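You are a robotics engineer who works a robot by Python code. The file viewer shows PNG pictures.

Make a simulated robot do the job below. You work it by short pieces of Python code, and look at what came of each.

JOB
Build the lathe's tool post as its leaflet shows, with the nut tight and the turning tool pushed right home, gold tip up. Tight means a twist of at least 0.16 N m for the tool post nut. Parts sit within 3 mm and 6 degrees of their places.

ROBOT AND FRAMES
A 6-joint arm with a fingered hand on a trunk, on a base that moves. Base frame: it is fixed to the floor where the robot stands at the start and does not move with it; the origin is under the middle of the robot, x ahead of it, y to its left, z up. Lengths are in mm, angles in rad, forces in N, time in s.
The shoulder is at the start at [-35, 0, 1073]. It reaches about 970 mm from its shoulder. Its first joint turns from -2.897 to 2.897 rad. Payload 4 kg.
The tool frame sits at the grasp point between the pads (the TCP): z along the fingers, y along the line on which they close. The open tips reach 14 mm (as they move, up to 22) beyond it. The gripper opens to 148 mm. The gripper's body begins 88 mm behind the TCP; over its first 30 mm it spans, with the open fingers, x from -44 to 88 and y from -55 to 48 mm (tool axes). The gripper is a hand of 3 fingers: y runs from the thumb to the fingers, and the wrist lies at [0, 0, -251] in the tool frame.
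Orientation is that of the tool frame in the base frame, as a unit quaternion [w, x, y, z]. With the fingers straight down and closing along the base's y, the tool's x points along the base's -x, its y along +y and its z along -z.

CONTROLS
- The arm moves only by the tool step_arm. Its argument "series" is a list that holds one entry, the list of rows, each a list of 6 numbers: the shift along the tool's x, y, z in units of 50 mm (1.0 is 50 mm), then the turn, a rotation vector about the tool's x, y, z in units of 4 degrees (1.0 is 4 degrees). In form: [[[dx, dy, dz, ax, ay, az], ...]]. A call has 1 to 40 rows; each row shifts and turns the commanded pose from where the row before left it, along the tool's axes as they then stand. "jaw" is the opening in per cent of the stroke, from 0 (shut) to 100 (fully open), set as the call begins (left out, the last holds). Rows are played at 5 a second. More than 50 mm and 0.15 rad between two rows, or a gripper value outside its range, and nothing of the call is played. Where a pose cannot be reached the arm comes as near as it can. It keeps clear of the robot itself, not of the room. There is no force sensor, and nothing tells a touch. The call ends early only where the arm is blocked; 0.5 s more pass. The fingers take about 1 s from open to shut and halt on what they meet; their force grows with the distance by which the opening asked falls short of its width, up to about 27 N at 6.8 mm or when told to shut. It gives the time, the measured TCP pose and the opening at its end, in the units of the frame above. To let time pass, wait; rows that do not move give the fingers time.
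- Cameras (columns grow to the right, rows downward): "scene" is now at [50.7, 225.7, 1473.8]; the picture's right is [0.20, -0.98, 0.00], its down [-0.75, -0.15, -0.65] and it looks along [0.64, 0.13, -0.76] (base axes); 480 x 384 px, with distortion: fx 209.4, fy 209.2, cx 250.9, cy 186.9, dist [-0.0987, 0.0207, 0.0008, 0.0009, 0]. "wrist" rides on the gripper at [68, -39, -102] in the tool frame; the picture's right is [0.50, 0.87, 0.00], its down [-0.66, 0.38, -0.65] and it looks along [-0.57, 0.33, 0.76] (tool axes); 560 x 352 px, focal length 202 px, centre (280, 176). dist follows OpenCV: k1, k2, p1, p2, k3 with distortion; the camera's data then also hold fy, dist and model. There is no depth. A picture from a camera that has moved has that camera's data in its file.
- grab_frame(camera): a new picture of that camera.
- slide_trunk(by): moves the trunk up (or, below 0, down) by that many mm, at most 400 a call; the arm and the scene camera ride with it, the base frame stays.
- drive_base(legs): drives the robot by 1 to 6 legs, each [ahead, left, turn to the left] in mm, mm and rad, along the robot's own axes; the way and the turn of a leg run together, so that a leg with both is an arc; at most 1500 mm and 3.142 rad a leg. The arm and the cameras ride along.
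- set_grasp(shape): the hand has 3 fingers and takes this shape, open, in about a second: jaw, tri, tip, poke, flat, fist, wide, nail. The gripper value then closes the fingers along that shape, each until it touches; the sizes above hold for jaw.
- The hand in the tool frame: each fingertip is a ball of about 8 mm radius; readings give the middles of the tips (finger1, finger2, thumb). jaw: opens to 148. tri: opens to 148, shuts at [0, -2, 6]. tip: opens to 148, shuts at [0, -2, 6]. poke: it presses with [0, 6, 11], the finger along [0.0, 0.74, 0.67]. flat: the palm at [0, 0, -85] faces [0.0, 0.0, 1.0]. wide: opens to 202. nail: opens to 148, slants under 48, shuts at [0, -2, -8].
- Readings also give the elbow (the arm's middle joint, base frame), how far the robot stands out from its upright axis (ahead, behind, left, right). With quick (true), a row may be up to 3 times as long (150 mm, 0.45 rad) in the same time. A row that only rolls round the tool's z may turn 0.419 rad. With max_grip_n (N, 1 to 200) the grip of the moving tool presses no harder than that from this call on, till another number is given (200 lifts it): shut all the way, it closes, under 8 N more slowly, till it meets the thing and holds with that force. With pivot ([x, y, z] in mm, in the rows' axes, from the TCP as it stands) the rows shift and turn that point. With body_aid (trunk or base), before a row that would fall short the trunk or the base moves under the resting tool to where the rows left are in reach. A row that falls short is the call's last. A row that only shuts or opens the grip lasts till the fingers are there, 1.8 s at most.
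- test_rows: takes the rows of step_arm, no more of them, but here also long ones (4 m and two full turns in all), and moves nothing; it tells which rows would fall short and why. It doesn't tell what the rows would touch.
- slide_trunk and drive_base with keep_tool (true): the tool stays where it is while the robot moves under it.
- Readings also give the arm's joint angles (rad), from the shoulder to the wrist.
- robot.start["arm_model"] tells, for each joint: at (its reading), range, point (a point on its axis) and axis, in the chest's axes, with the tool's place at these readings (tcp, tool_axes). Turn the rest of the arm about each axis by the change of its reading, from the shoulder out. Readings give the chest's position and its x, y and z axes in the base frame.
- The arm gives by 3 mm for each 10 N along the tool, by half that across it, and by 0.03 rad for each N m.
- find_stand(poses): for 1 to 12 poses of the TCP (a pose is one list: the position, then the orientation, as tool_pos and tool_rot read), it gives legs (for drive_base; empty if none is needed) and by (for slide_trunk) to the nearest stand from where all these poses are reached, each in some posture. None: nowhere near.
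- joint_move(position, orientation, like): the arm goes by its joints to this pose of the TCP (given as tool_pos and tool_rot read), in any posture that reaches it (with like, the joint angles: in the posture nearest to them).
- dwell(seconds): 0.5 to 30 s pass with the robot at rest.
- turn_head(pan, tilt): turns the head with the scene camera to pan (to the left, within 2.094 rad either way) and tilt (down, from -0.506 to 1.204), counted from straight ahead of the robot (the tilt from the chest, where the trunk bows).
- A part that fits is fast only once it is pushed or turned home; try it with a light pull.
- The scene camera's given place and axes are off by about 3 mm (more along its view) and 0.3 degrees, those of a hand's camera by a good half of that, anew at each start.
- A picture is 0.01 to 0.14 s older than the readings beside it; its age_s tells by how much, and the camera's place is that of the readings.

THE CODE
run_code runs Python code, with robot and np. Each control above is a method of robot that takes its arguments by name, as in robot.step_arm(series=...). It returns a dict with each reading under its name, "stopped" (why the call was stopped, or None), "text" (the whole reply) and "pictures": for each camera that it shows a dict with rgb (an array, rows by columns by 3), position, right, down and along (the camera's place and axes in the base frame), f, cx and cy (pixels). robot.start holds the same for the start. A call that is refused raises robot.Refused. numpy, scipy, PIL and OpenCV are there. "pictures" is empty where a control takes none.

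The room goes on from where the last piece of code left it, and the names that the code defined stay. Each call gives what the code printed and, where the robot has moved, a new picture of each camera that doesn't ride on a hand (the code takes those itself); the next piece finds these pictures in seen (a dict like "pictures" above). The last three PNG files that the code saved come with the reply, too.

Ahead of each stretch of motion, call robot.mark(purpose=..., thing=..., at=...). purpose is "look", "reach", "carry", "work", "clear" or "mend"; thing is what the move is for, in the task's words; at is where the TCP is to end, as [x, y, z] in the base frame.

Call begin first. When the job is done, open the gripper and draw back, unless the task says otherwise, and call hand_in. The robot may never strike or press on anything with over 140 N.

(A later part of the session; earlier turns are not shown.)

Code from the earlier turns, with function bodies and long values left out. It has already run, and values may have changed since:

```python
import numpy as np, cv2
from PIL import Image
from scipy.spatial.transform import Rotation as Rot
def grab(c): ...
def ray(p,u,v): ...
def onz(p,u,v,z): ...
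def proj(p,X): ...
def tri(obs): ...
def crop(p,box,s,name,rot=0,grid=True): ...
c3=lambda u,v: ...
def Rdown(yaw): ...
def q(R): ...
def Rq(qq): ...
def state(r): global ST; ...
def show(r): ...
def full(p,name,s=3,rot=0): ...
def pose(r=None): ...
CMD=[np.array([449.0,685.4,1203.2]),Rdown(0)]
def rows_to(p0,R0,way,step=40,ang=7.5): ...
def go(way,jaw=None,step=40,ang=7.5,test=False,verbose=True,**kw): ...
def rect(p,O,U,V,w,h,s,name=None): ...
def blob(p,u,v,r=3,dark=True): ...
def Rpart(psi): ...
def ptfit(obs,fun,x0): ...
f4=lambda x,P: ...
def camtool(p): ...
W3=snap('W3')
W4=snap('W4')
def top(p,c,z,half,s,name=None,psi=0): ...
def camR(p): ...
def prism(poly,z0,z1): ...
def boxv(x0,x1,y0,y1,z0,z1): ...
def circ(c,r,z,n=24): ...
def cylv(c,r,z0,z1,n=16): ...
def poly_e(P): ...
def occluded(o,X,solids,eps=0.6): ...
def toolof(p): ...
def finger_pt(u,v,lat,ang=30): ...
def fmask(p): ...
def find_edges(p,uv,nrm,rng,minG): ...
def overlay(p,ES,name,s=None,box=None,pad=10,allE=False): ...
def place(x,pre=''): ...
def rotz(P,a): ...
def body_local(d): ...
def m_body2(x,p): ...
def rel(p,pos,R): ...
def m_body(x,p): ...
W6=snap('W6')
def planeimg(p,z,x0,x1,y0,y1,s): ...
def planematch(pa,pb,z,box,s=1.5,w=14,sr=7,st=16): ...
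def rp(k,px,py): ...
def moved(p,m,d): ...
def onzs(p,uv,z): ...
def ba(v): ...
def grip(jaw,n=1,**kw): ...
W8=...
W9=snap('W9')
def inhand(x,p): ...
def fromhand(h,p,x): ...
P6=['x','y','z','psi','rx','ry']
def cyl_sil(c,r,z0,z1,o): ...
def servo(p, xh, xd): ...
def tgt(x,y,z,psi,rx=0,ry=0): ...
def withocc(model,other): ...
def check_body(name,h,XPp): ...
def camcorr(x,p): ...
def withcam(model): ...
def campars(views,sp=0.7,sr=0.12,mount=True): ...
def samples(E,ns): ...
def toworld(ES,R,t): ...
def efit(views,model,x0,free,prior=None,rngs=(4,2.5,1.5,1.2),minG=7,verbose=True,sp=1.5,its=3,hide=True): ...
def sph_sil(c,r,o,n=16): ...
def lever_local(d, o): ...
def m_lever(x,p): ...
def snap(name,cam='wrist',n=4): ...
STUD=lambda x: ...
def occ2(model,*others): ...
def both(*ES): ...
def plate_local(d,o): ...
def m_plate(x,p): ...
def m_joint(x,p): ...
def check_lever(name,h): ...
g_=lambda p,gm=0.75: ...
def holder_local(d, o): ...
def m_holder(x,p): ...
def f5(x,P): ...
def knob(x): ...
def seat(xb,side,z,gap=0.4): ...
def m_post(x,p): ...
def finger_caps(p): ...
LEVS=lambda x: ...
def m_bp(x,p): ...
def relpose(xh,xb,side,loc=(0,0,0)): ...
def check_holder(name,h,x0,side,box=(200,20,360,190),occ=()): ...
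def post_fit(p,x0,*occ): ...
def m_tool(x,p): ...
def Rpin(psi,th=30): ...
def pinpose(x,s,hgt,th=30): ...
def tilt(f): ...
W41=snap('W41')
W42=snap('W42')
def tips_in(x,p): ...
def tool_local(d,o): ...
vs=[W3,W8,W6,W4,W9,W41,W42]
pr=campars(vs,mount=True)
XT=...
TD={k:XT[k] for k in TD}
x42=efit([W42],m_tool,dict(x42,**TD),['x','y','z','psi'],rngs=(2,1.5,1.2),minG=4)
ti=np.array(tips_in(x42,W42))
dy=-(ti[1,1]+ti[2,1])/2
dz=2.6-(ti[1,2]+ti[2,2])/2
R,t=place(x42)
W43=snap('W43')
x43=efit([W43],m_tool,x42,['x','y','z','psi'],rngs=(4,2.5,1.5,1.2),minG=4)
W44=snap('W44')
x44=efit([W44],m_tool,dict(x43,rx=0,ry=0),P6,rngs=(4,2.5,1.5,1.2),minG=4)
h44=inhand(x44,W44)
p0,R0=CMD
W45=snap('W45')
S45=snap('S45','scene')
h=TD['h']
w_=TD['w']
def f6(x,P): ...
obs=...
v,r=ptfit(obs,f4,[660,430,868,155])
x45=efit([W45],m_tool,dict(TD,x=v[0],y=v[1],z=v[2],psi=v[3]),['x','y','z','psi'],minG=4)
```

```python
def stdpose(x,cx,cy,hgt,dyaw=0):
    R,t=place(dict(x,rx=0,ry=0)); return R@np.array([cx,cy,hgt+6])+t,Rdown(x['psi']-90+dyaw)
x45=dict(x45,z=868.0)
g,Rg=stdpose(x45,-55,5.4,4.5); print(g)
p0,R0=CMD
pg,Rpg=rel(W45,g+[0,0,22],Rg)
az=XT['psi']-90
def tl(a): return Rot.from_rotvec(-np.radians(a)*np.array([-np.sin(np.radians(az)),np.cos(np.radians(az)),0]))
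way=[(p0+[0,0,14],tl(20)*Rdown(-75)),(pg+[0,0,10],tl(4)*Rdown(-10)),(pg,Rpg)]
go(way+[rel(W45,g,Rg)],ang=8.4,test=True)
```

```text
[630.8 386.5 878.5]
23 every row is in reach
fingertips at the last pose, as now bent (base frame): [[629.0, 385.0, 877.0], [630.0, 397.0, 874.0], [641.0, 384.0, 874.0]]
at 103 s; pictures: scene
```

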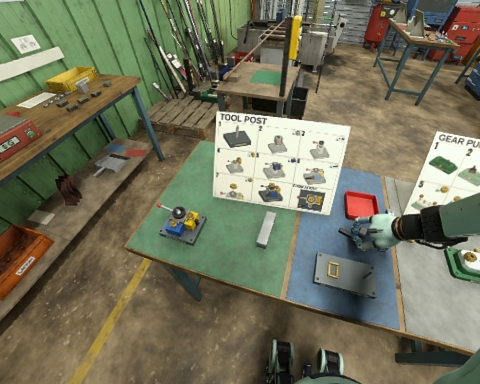

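```python
robot.mark(purpose='mend',thing='turning tool',at=[float(v) for v in g])
go(way,ang=8.4,jaw=25)
W46=snap('W46'); x46=efit([W46],m_tool,x45,['x','y','z','psi'],prior={'z':(868,0.7)},rngs=(6,4,2.5,1.5,1.2),minG=4); print(tips_in(x46,W46))
overlay(g_(W46),m_tool(x46,W46),'a.png',box=(190,90,360,230))
```

```text
t 107.9 pos [631.3 388.3 900.7] err [-1.5  0.6 -0.9] rot err deg [0.08, 0.11, -0.14] w 35.9 j [0.091, 0.286, 0.0, 1.991, 0.026, 0.703, -2.848]
x=659.41(0.19) y=432.97(0.30) z=867.77(0.48) psi=157.30(0.22) | n [120] mad 0.32
[[-75.4, 20.6, 26.6], [-30.5, 20.0, 26.7], [-53.3, -18.6, 27.9]]
at 108 s; pictures: scene, a.png
```

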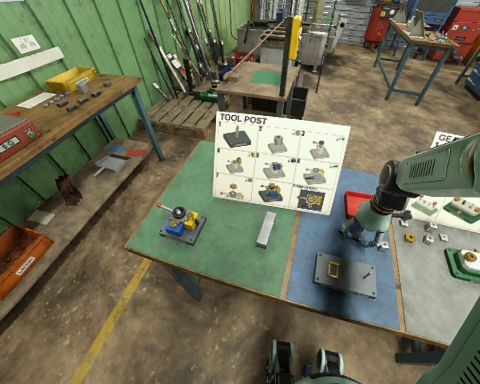

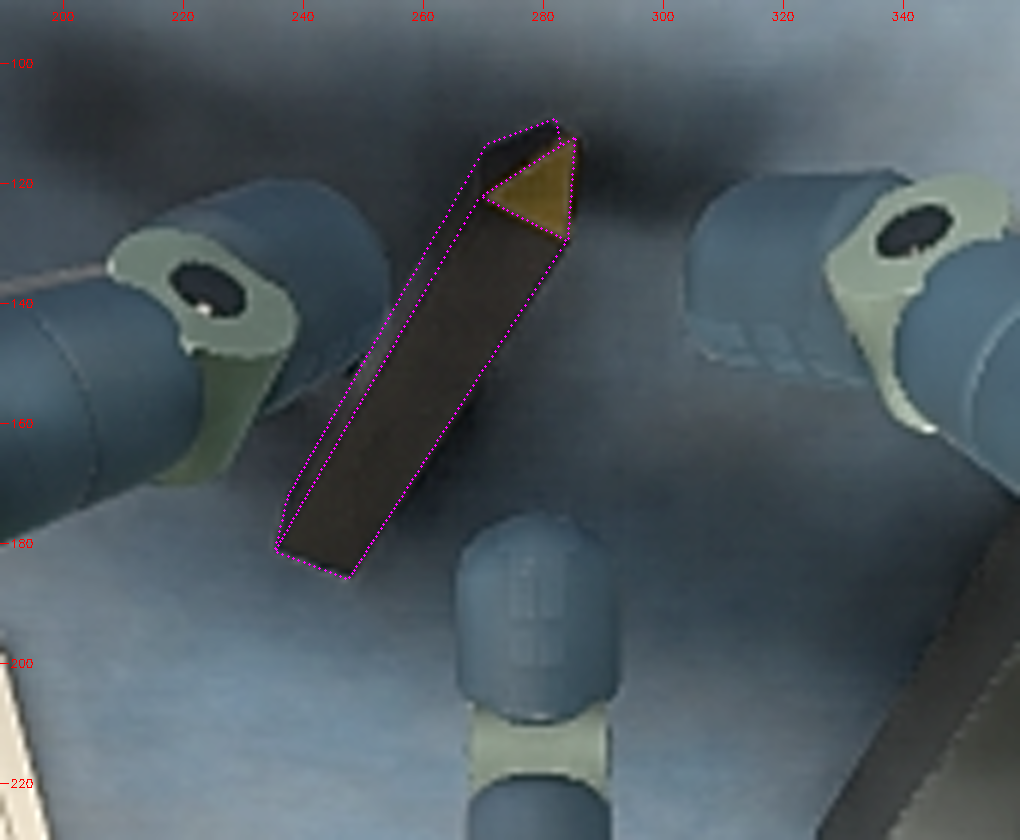

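```python
def m_tool2(x,p):
    if p['name'] in('W45','W46','W47','W48'): return m_tool(dict(x,x=x['nx'],y=x['ny'],psi=x['npsi']),p)
    return m_tool(x,p)
vs=[W3,W8,W6,W41,W42,W43,W45,W46]; pr=campars(vs,mount=True)
X2=efit(vs,withcam(m_tool2),dict(XT,nx=658.5,ny=433.8,npsi=157,W45dx=0.8,W45dy=-0.8,W46dx=-0.8,W46dy=0.8,W43dx=0.5,W43dy=-1.5,W43dz=0.8),['x','y','z','psi','nx','ny','npsi']+list(TD)+list(pr),prior=dict(pr,gi=(1.0,0.5)),rngs=(3,2.5,2,1.5,1.2,1.2),minG=4)
TD={k:X2[k] for k in TD}
x46=efit([W46],m_tool,dict(x46,**TD),['x','y','z','psi'],rngs=(2,1.5,1.2),minG=4); ti=np.array(tips_in(x46,W46)); print(ti)
overlay(g_(W46),m_tool(x46,W46),'b.png',box=(190,90,360,230))
```

```text
x=673.44(0.85) y=425.68(0.82) z=866.66(1.83) psi=137.48(0.16) nx=659.01(0.77) ny=434.45(0.89) npsi=157.10(0.20) w=5.83(0.06) h=6.12(0.09) Ls=62.52(1.25) Lt=75.40(0.80) Ln=77.26(1.44) gi=0.37(0.19) Lg=63.90(0.64) gw=5.78(0.15) mdx=-0.32(0.66) mdy=0.72(0.64) mdz=0.08(1.12) max=0.04(0.09) may=-0.07(0.09) maz=0.01(0.09) | n [75, 96, 56, 106, 160, 156, 121, 115] mad 0.08
x=659.52(0.19) y=433.90(0.39) z=866.58(0.64) psi=157.30(0.22) | n [113] mad 0.29
[[-76.3  20.4  27.8]
 [-31.4  19.8  27.9]
 [-54.2 -18.9  29. ]]
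at 108 s; pictures: b.png
```

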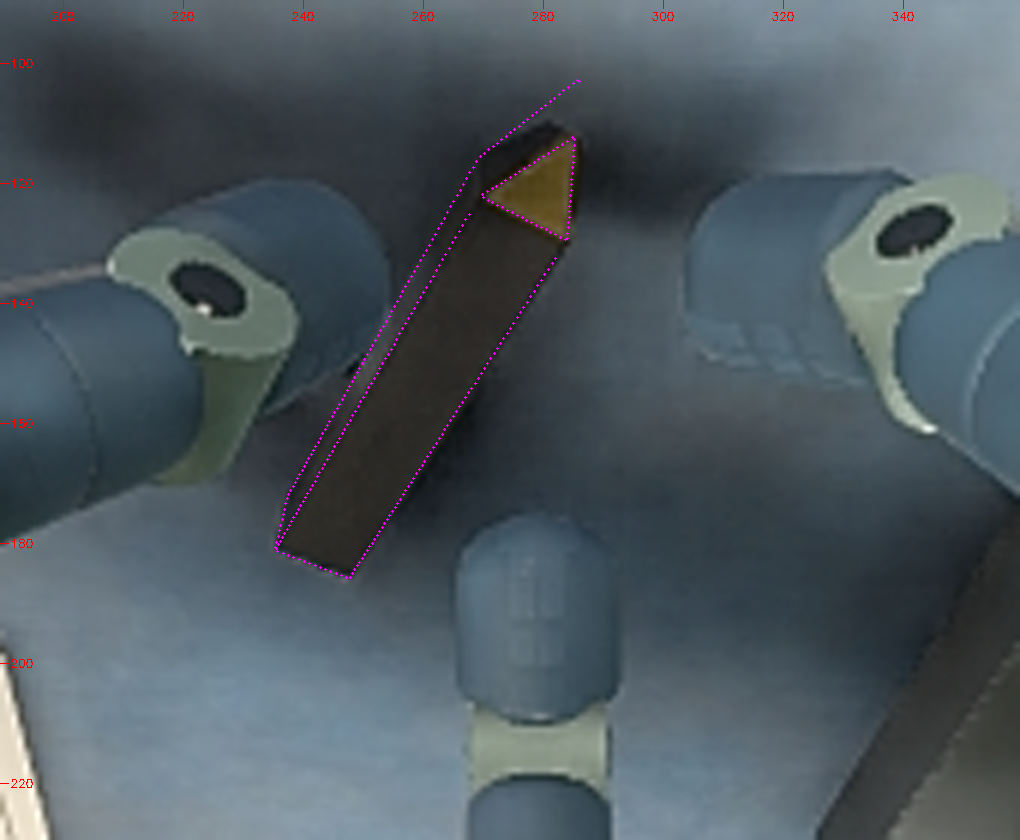

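```python
TD=dict(w=5.78,h=6.0,Ls=63.4,Lt=74.7,Ln=71,gi=0.5,Lg=63.3,gw=5.72)
x46=efit([W46],m_tool,dict(x46,**TD),['x','y','z','psi'],rngs=(2,1.5,1.2),minG=4); ti=np.array(tips_in(x46,W46)); c=ti.mean(0); print(c)
R,t=place(x46); p0,R0=CMD
d=R@np.array([-54.4-c[0],6.1-c[1],0])
go([(p0+d+[0,0,-8],R0,9),(p0+d+[0,0,-(c[2]-3.4)],R0,5.5)])
W47=snap('W47'); x47=efit([W47],m_tool,x46,['x','y','z','psi'],rngs=(4,2.5,1.5,1.2),minG=4); print(tips_in(x47,W47),toolof(W47)[0]-CMD[0],toolof(W46)[0]-W46['cmd'][0])
overlay(g_(W47),m_tool(x47,W47),'a.png',box=(190,100,360,240))
```

```text
x=659.33(0.18) y=432.68(0.36) z=867.97(0.61) psi=157.31(0.21) | n [119] mad 0.29
[-52.8   7.4  26.9]
t 109.0 pos [632.  386.1 878.4] err [-1.3  0.4  0.3] rot err deg [0.05, -0.05, -0.3] w 36.1 j [0.093, 0.33, 0.0, 2.002, 0.028, 0.646, -2.852]
x=658.96(0.19) y=434.32(0.39) z=866.77(0.46) psi=157.49(0.22) | n [101] mad 0.25
[[-77.2, 19.3, 4.8], [-32.3, 18.5, 4.9], [-55.3, -20.1, 6.1]] [-1.2  0.1  0. ] [-1.  -0.9 -0.7]
at 109 s; pictures: scene, a.png
```

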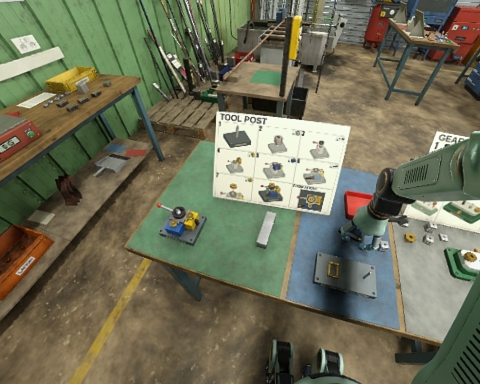

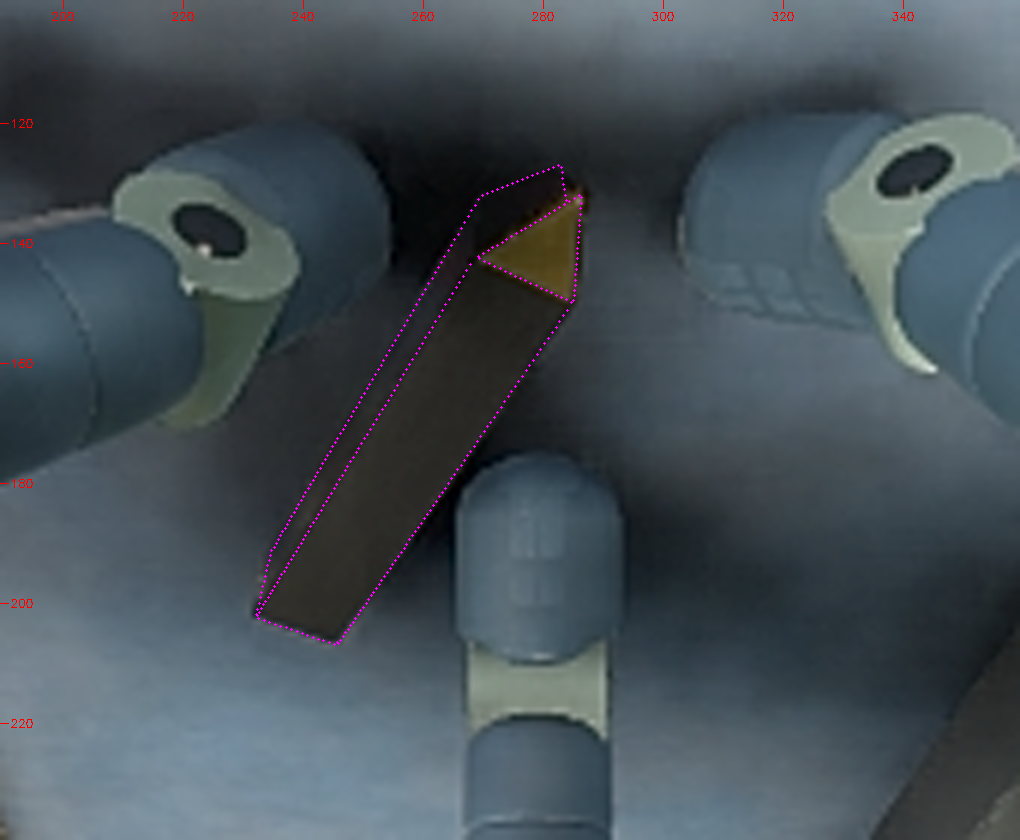

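```python
p0,R0=CMD
rows,p,R=rows_to(p0,R0,[(p0+[0,0,-0.8],R0)])
r=state(robot.step_arm(series=[rows+[[0]*6]*7],jaw=7,max_grip_n=10)); CMD[0]=p
print(r['t'],r['gripper_width'],r['fingertips'])
W48=snap('W48'); x48=efit([W48],m_tool,dict(x47,rx=0,ry=0),['x','y','z','psi'],rngs=(6,4,2.5,1.5,1.2),minG=4); h48=inhand(x48,W48); print(tips_in(x48,W48))
overlay(g_(W48),m_tool(x48,W48),'a.png',box=(190,100,360,240))
```

```text
111.0 14.6 [[10.0, 7.0, 5.1], [-9.5, 6.0, 3.8], [0.1, -15.9, 6.1]]
x=665.22(0.15) y=433.66(0.49) z=867.02(0.52) psi=150.30(0.25) | n [80] mad 0.17
[[-68.8, 11.2, 5.8], [-49.4, 12.5, 7.1], [-56.4, -10.4, 4.7]]
at 111 s; pictures: scene, a.png
```

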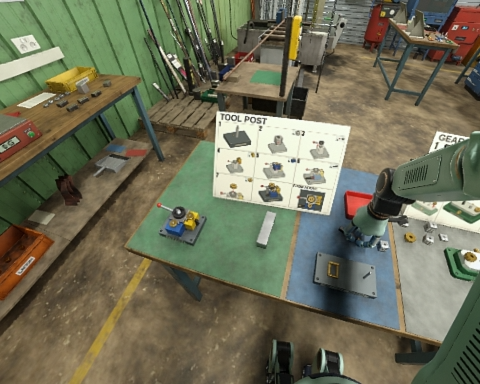

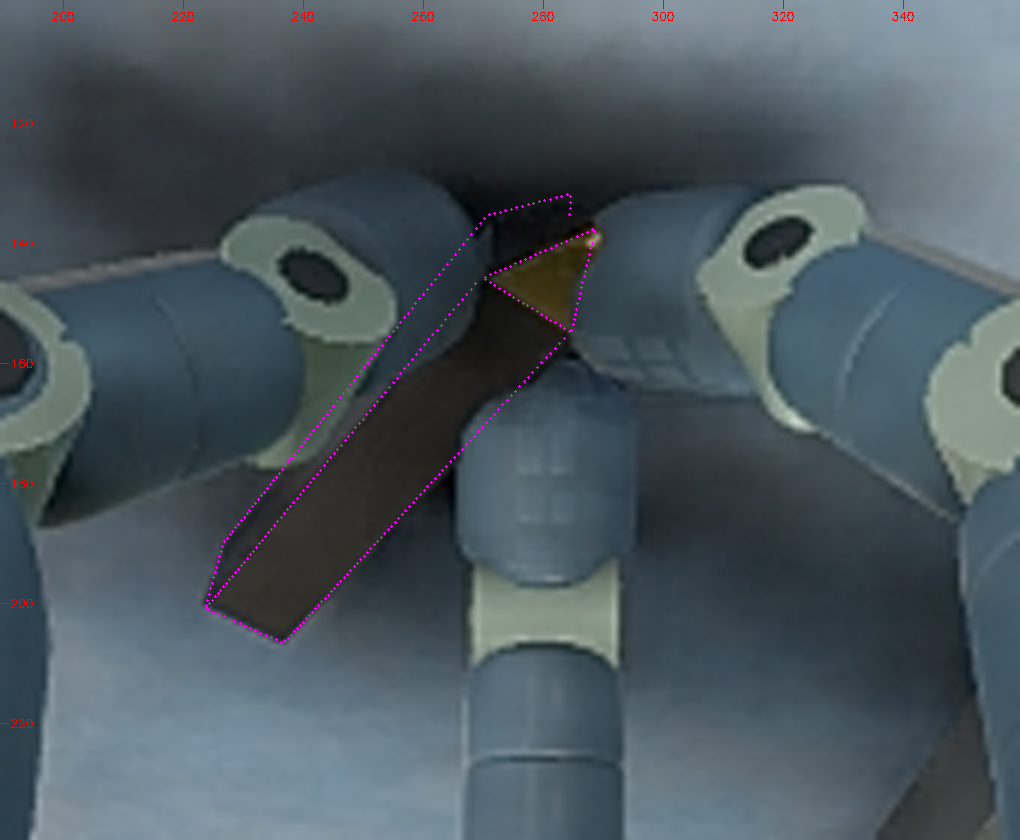

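```python
p0,R0=CMD
go([(p0+[0,0,9],R0,3)])
W49=snap('W49'); x49=efit([W49],m_tool,fromhand(h48,W49,x48),P6,rngs=(6,4,2.5,1.5,1.2),minG=4); h49=inhand(x49,W49); print(tips_in(x49,W49),ST['fingertips'])
overlay(g_(W49),m_tool(x49,W49),'a.png',box=(190,100,360,240))
```

```text
t 112.1 pos [631.4 386.1 884.7] err [-1.9  0.4 -1.6] rot err deg [-0.07, 0.14, -0.29] w 14.4 j [0.093, 0.318, 0.0, 2.0, 0.026, 0.663, -2.85]
x=663.96(0.37) y=422.32(1.41) z=878.96(1.21) psi=151.63(0.47) rx=-9.88(0.90) ry=5.84(1.14) | n [93] mad 0.28
[[-56.1, 15.9, -10.4], [-35.2, 18.0, -5.7], [-44.6, -4.8, -8.3]] [[9.8, 5.8, 5.8], [-11.7, 5.9, 5.4], [0.1, -15.9, 6.1]]
at 112 s; pictures: scene, a.png
```

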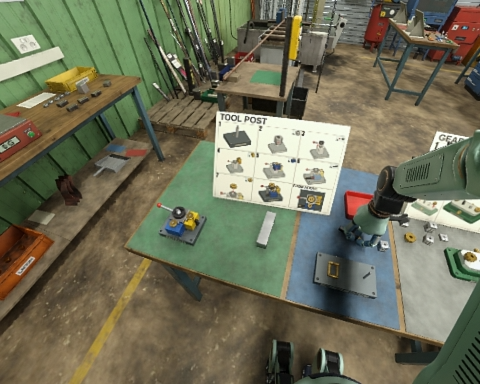

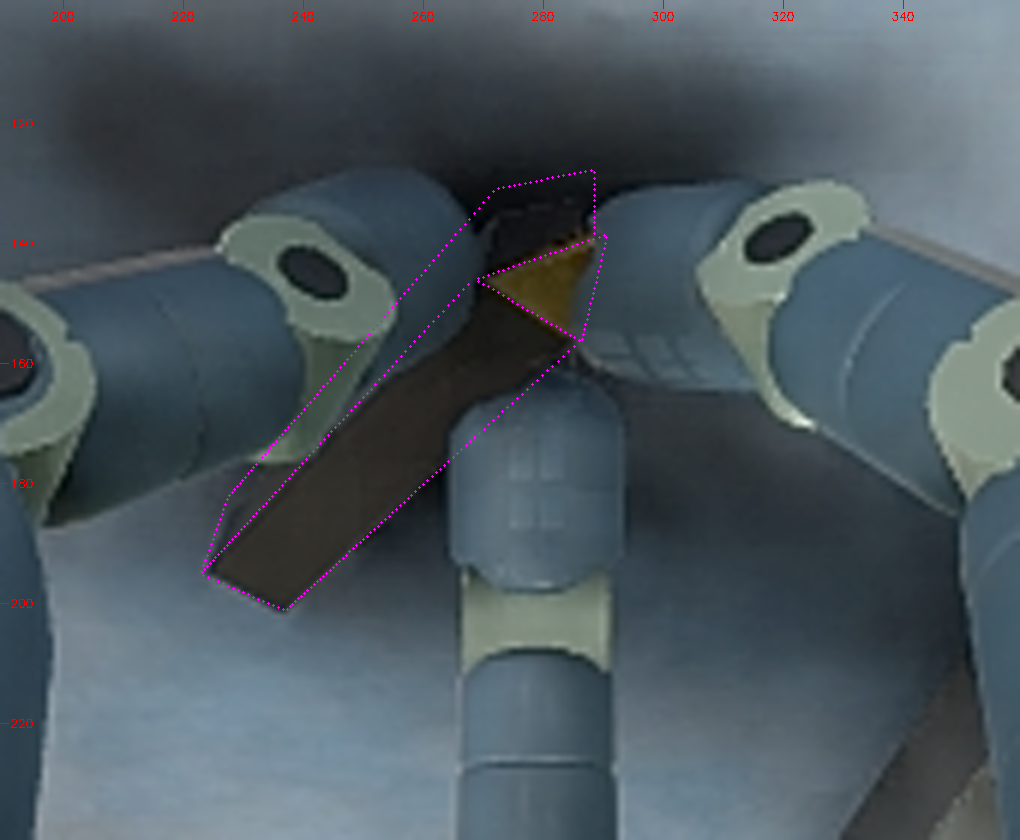

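```python
a=[crop(g_(p,0.5),(210,120,310,215),7,'a.png') or np.array(Image.open('a.png')) for p in (W48,W49)]
Image.fromarray(np.hstack(a)).save('b.png')
def tool_fit(p,x0,hprior=None,rngs=(4,2.5,1.5,1.2),occ=()):
    # pose about the grip point, with a prior on its depth and on roll
    def conv(y):
        R=(Rpart(y['psi'])*Rot.from_euler('yx',[y['pitch'],y['roll']],degrees=True)); t=np.array([y['gx'],y['gy'],y['gz']])-R.apply([-57,0,0]); return R.as_matrix(),t
    def mod(y,p_): R,t=conv(y); return toworld(tool_local(TD,None),R,t)
    R,t=place(x0); g=R@np.array([-57,0,0])+t; ex=R[:,0]
    y=dict(gx=g[0],gy=g[1],gz=g[2],psi=np.degrees(np.arctan2(ex[1],ex[0]))+90,pitch=-np.degrees(np.arcsin(ex[2])),roll=np.degrees(np.arcsin(R[2,1])))
    pr={'roll':(y['roll'],2)}
    if hprior: pr['gz']=(y['gz'],hprior)
    y=efit([p],occ2(mod,*occ),y,list(y),prior=pr,rngs=rngs,minG=3)
    R,t=conv(y); psi=np.degrees(np.arctan2(R[1,0],R[0,0]))+90
    for i in range(3):
        rv=np.degrees((Rot.from_matrix(R)*Rpart(psi).inv()).as_rotvec()); psi+=rv[2]
    return dict(TD,x=t[0],y=t[1],z=t[2],psi=psi,rx=rv[0],ry=rv[1]),y
x0=fromhand(h48,W49,x48); R,t=place(x0); g=R@np.array([-57,0,0])+t
R2=(Rpart(x0['psi']+1)*Rot.from_euler('y',6,degrees=True)); t2=g-R2.apply([-57,0,0]); rv=np.degrees((R2*Rpart(x0['psi']+1).inv()).as_rotvec())
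x49,y49=tool_fit(W49,dict(x0,x=t2[0],y=t2[1],z=t2[2],psi=x0['psi']+1,rx=rv[0],ry=rv[1]),0.4); print(x49['z'],tips_in(x49,W49))
overlay(g_(W49),m_tool(x49,W49),'a.png',box=(190,100,360,240))
```

```text
gx=637.39(0.24) gy=384.26(0.33) gz=874.95(0.40) psi=149.58(0.36) pitch=5.14(0.31) roll=2.26(1.22) | n [84] mad 0.30
869.8527720572658 [[-68.6, 10.4, 3.7], [-47.4, 13.3, 5.9], [-56.3, -9.9, 5.2]]
at 112 s; pictures: b.png, a.png
```

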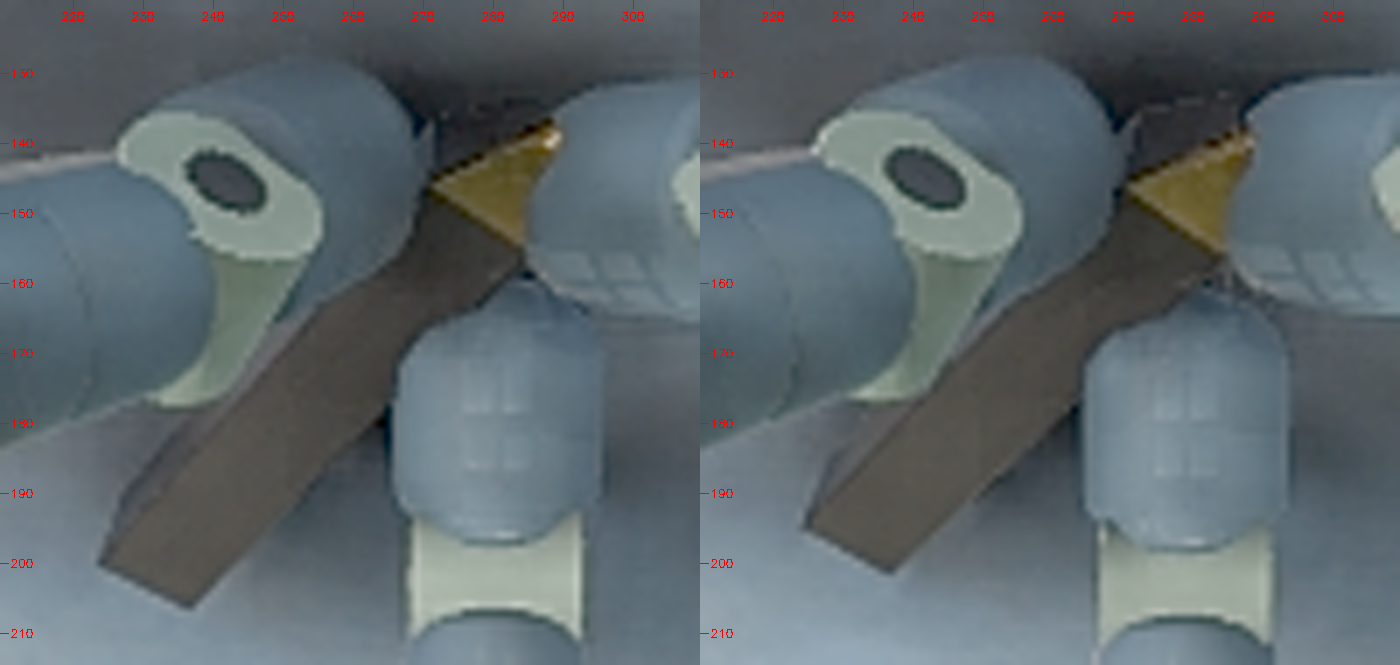

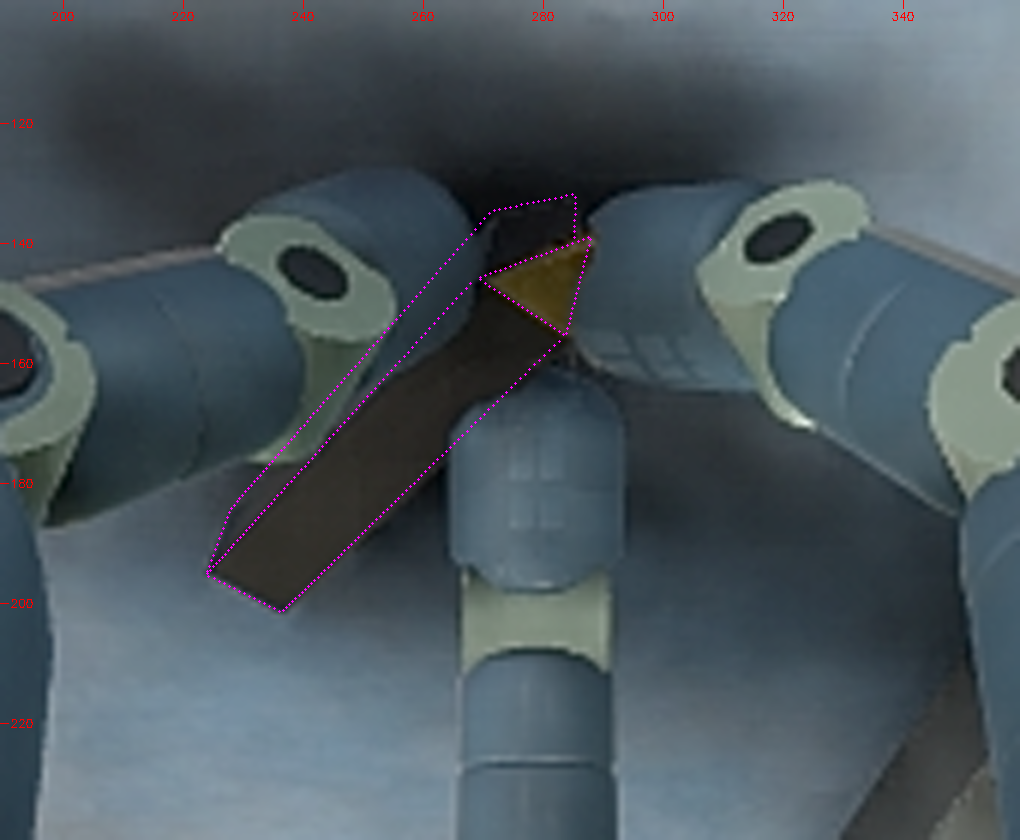

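```python
import inspect
p=snap('W50'); full(p,'a.png',2)
x50,y50=tool_fit(p,x49)
overlay(p,m_tool(x50,p),'b.png',pad=40)
print(tips_in(x50,p))
s=snap('S50','scene'); full(s,'c.png',2)
```

```text
gx=637.35(0.24) gy=374.80(1.56) gz=888.11(2.15) psi=151.09(0.55) pitch=10.60(0.90) roll=1.66(1.17) | n [96] mad 0.23
[[-58.1, 14.8, -8.8], [-37.1, 17.1, -4.6], [-46.5, -5.8, -6.5]]
at 112 s; pictures: a.png, b.png, c.png
```

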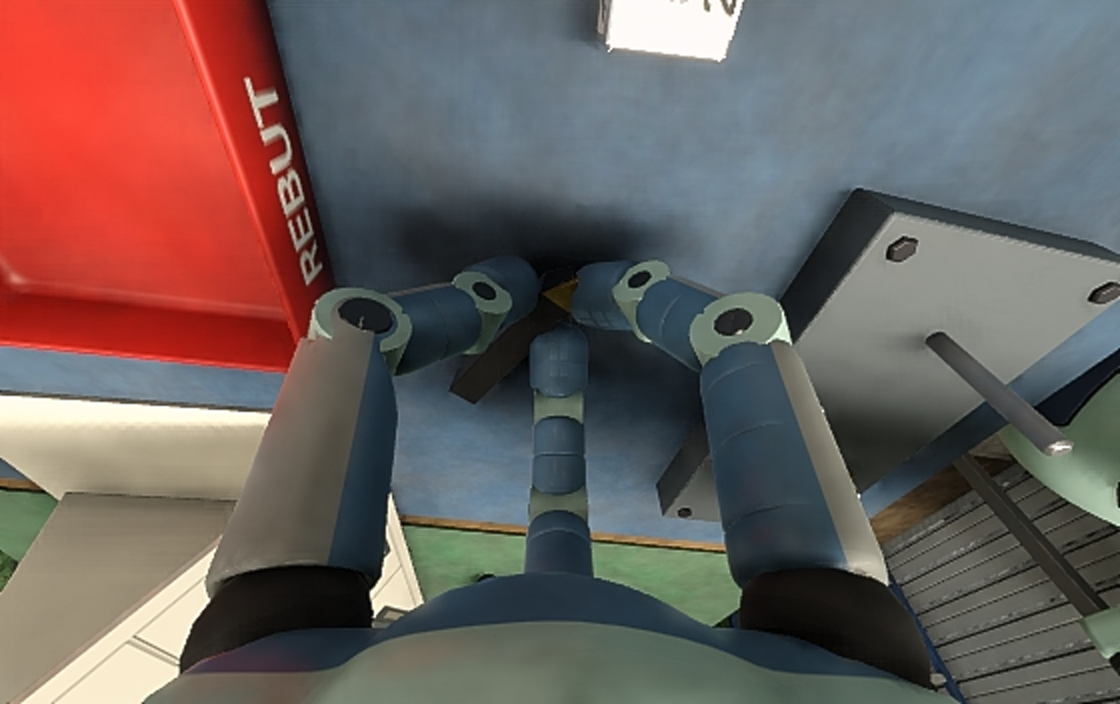

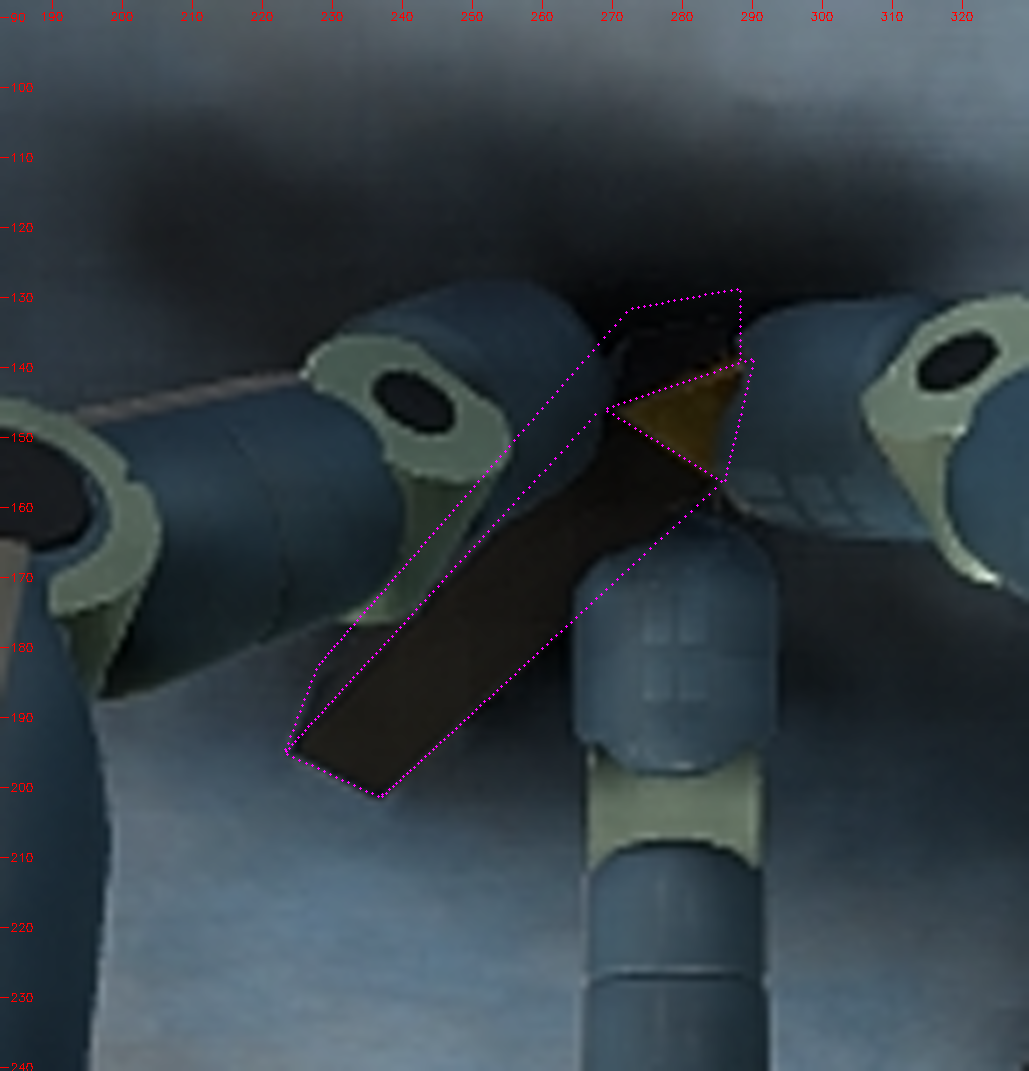

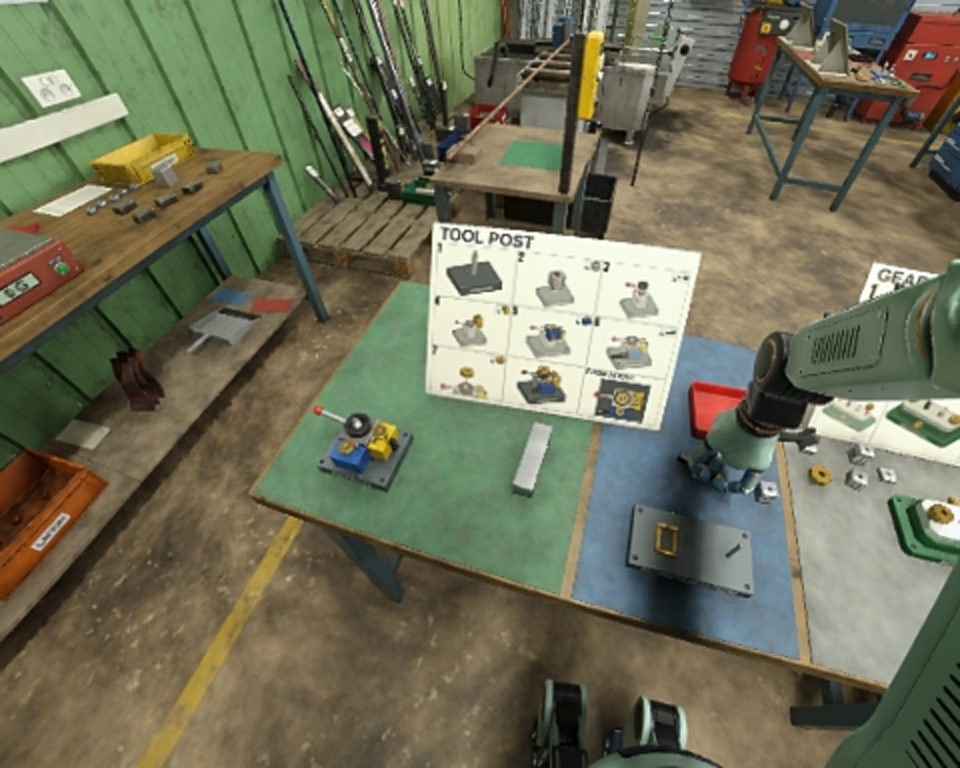

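```python
x50,y50=tool_fit(p,x49,hprior=0.3)
print(tips_in(x50,p)); print(toolof(p)[0],pose()[0],p['tips'])
print(ST['text'])
p2=dict(p); p2['rgb']=g_(p,0.5)['rgb'] if isinstance(g_(p,0.5),dict) else g_(p,0.5)
crop(p2,(200,105,340,225),8,'a.png')
overlay(p2,m_tool(x50,p),'b.png',box=(200,105,340,225),s=8)
```

```text
gx=637.17(0.25) gy=384.36(0.28) gz=874.97(0.30) psi=149.22(0.36) pitch=5.13(0.29) roll=3.49(1.20) | n [84] mad 0.21
[[-68.6, 10.2, 3.5], [-47.4, 13.2, 5.6], [-56.2, -10.0, 5.4]]
[632.1 386.5 885.8] [631.4 386.1 884.7] [[  9.8   5.8   5.8]
 [-11.7   5.9   5.4]
 [  0.1 -15.9   6.1]]
t: 112.1
tool_pos: [631.4, 386.1, 884.7]
tool_rot: [-0.003, -0.55, 0.835, 0.002]
gripper_width: 14.4
shape: jaw
fingertips: [[9.8, 5.8, 5.8], [-11.7, 5.9, 5.4], [0.1, -15.9, 6.1]]
joint angles: [0.093, 0.318, 0.0, 2.0, 0.026, 0.663, -2.85]
elbow: [393.0, 410.7, 1387.0]
joints allow a turn about the tool's z of: [5.76, -0.175]
trunk travel left (down, up): [-225.0, 92.0]
robot x, y, heading: [218.0, 426.9, -0.001]
stands out: [470.0, 302.0, 341.0, 260.0]
chest position: [156.2, 425.9, 1077.6]
chest axes: [[0.9857, -0.0006, -0.1686], [0.0006, 1.0, 0.0], [0.1686, -0.0001, 0.9857]]
head pan, tilt: [0.204, 0.866]
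at 112 s; pictures: a.png, b.png
```

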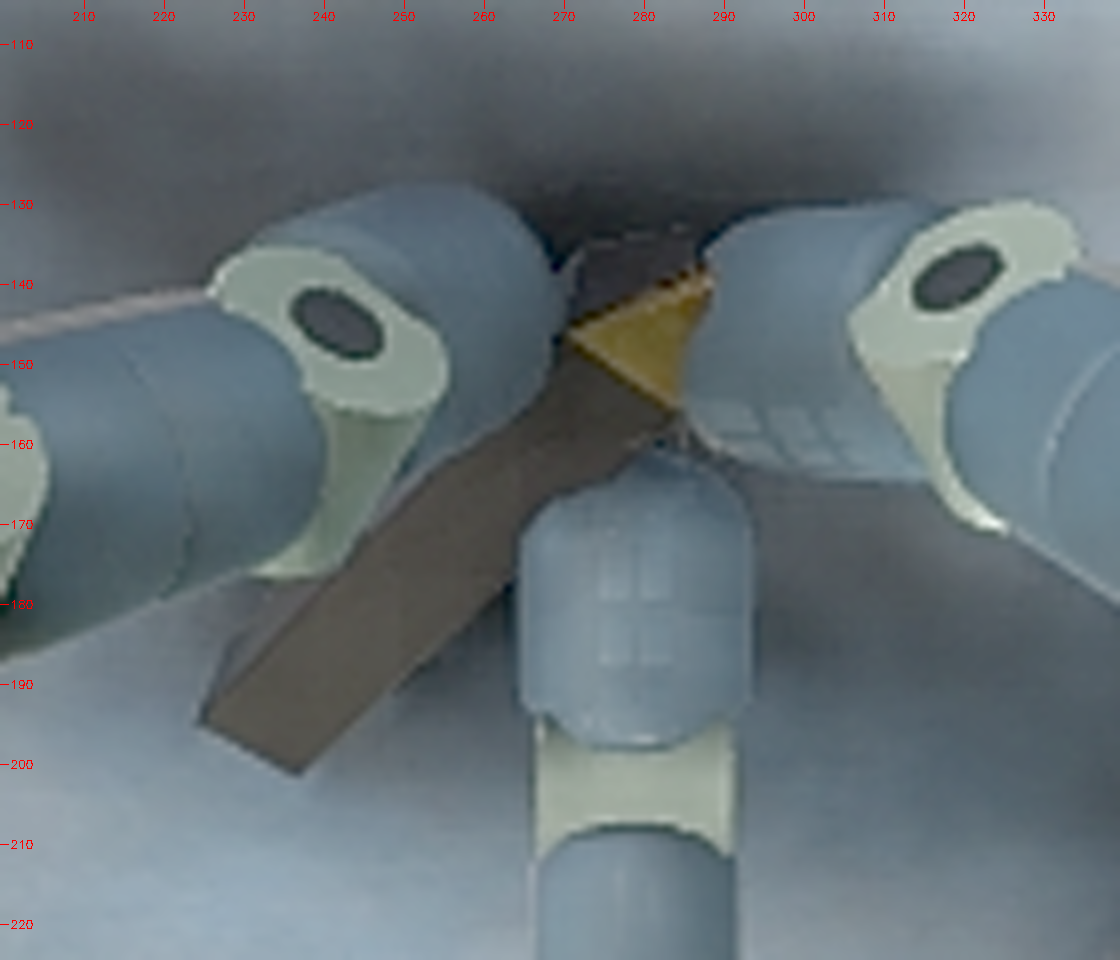

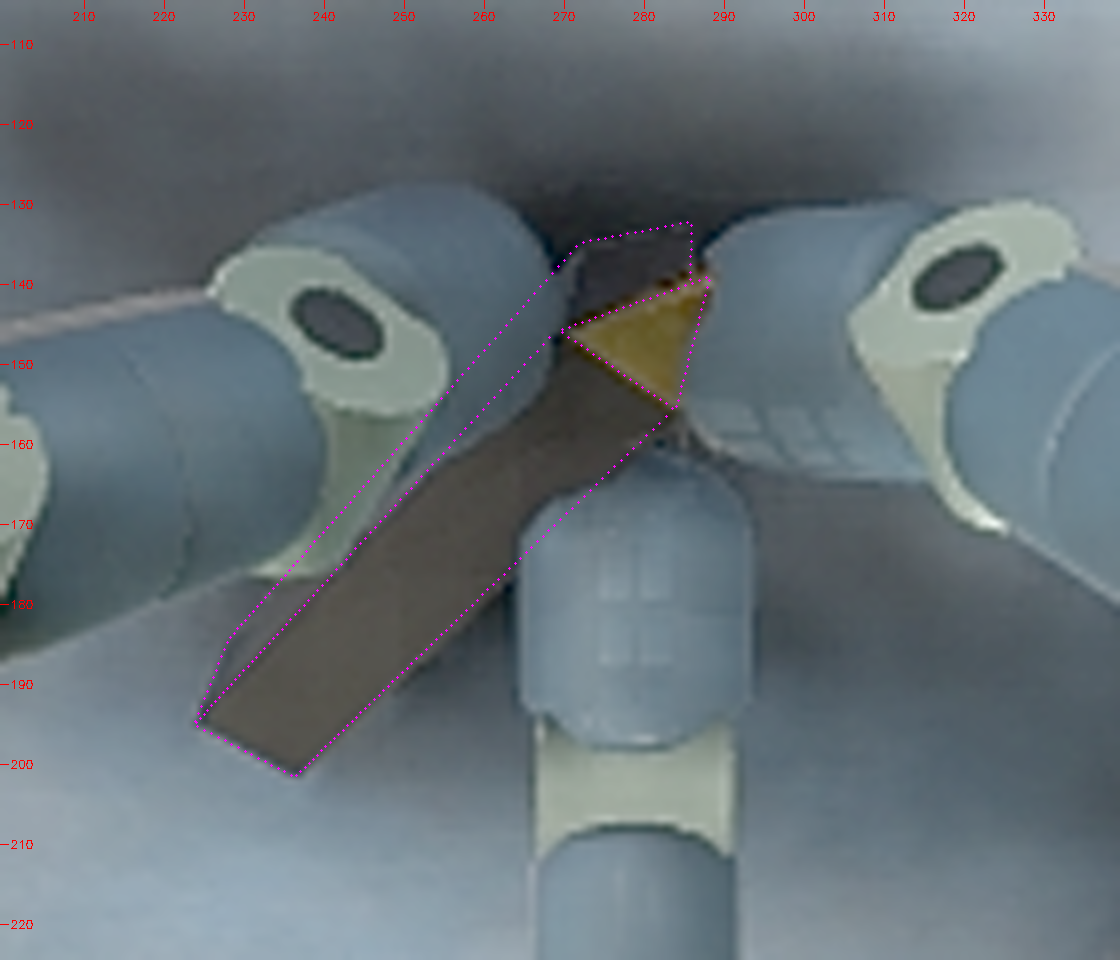

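```python
robot.mark(purpose='carry',thing='turning tool',at=[532,1028,918])
h50=inhand(x50,p)
go([(CMD[0]+[0,0,8],CMD[1],4)])
print(ST['fingertips'])
p=snap('W51'); 
x51,y51=tool_fit(p,fromhand(h50,p,x50),hprior=0.3)
print(tips_in(x51,p),x51)
p2=dict(p); p2['rgb']=g_(p,0.5)['rgb'] if isinstance(g_(p,0.5),dict) else g_(p,0.5)
overlay(p2,m_tool(fromhand(h50,p,x50),p),'a.png',box=(200,105,340,225),s=8)
overlay(p2,m_tool(x51,p),'b.png',box=(200,105,340,225),s=8)
```

```text
t 113.0 pos [632.  387.1 894.2] err [-1.3  1.4 -0.1] rot err deg [0.05, -0.05, -0.2] w 15.7 j [0.093, 0.3, 0.0, 1.995, 0.026, 0.684, -2.848]
[[10.1, 6.4, 3.8], [-10.1, 6.4, 4.4], [0.1, -15.9, 6.1]]
gx=637.44(0.23) gy=384.40(0.27) gz=882.57(0.30) psi=148.97(0.33) pitch=5.41(0.27) roll=5.21(1.19) | n [103] mad 0.22
[[-69.5, 10.6, 5.0], [-49.5, 13.3, 6.0], [-56.6, -10.2, 5.6]] {'w': 5.78, 'h': 6.0, 'Ls': 63.4, 'Lt': 74.7, 'Ln': 71, 'gi': 0.5, 'Lg': 63.3, 'gw': 5.72, 'x': np.float64(666.2762455309654), 'y': np.float64(433.27597275584174), 'z': np.float64(877.2163930272349), 'psi': np.float64(149.21385351071632), 'rx': np.float64(-1.964912881211357), 'ry': np.float64(7.247017927402862)}
at 113 s; pictures: scene, a.png, b.png
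```

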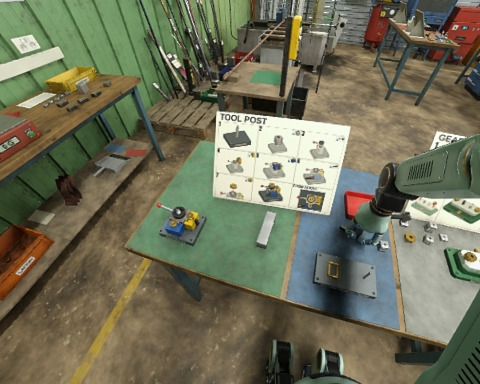

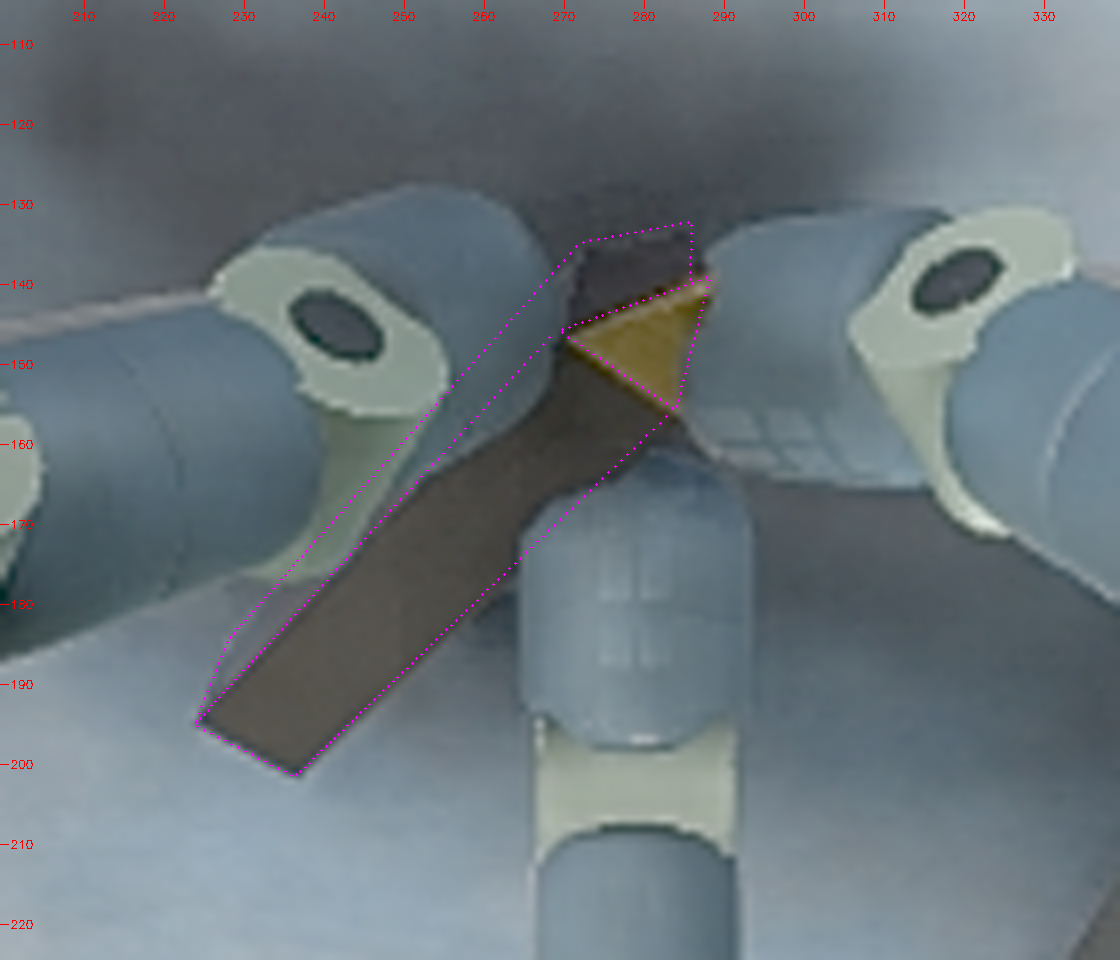

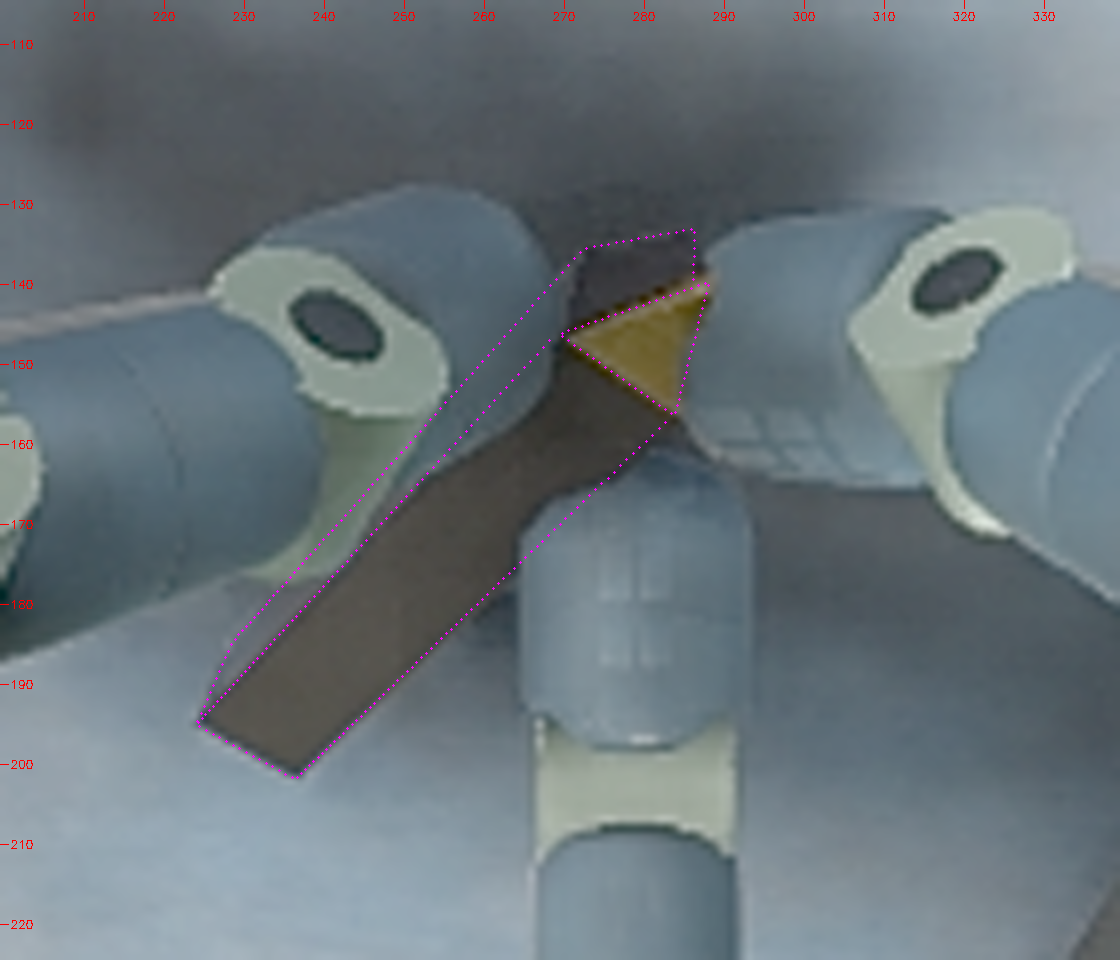

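```python
h51=inhand(x51,p)
go([(CMD[0]+[-3,3,24],Rdown(62),12),([605,430,995],Rdown(35),22)])
print(ST['fingertips'])
p=snap('W52'); 
x52,y52=tool_fit(p,fromhand(h51,p,x51),hprior=0.3)
print(tips_in(x52,p))
def G_(p,g=0.5):
    r=g_(p,g); return r if isinstance(r,dict) else dict(p,rgb=r)
overlay(G_(p),m_tool(fromhand(h51,p,x51),p),'a.png',box=(200,105,340,225),s=8)
full(p,'b.png',2)
```

```text
t 115.1 pos [604.  430.8 994.5] err [-1.   0.8 -0.5] rot err deg [0.0, 0.0, -0.2] w 15.2 j [-0.014, 0.059, 0.0, 2.011, -0.003, 0.899, -2.164]
[[10.1, 6.4, 3.8], [-10.1, 6.4, 4.4], [0.1, -15.9, 6.1]]
gx=606.61(0.18) gy=426.05(0.20) gz=983.24(0.29) psi=116.37(0.20) pitch=5.61(0.26) roll=5.52(0.73) | n [117] mad 0.21
[[-69.6, 10.4, 4.7], [-49.7, 13.3, 5.8], [-56.5, -10.3, 5.7]]
at 115 s; pictures: scene, a.png, b.png
```

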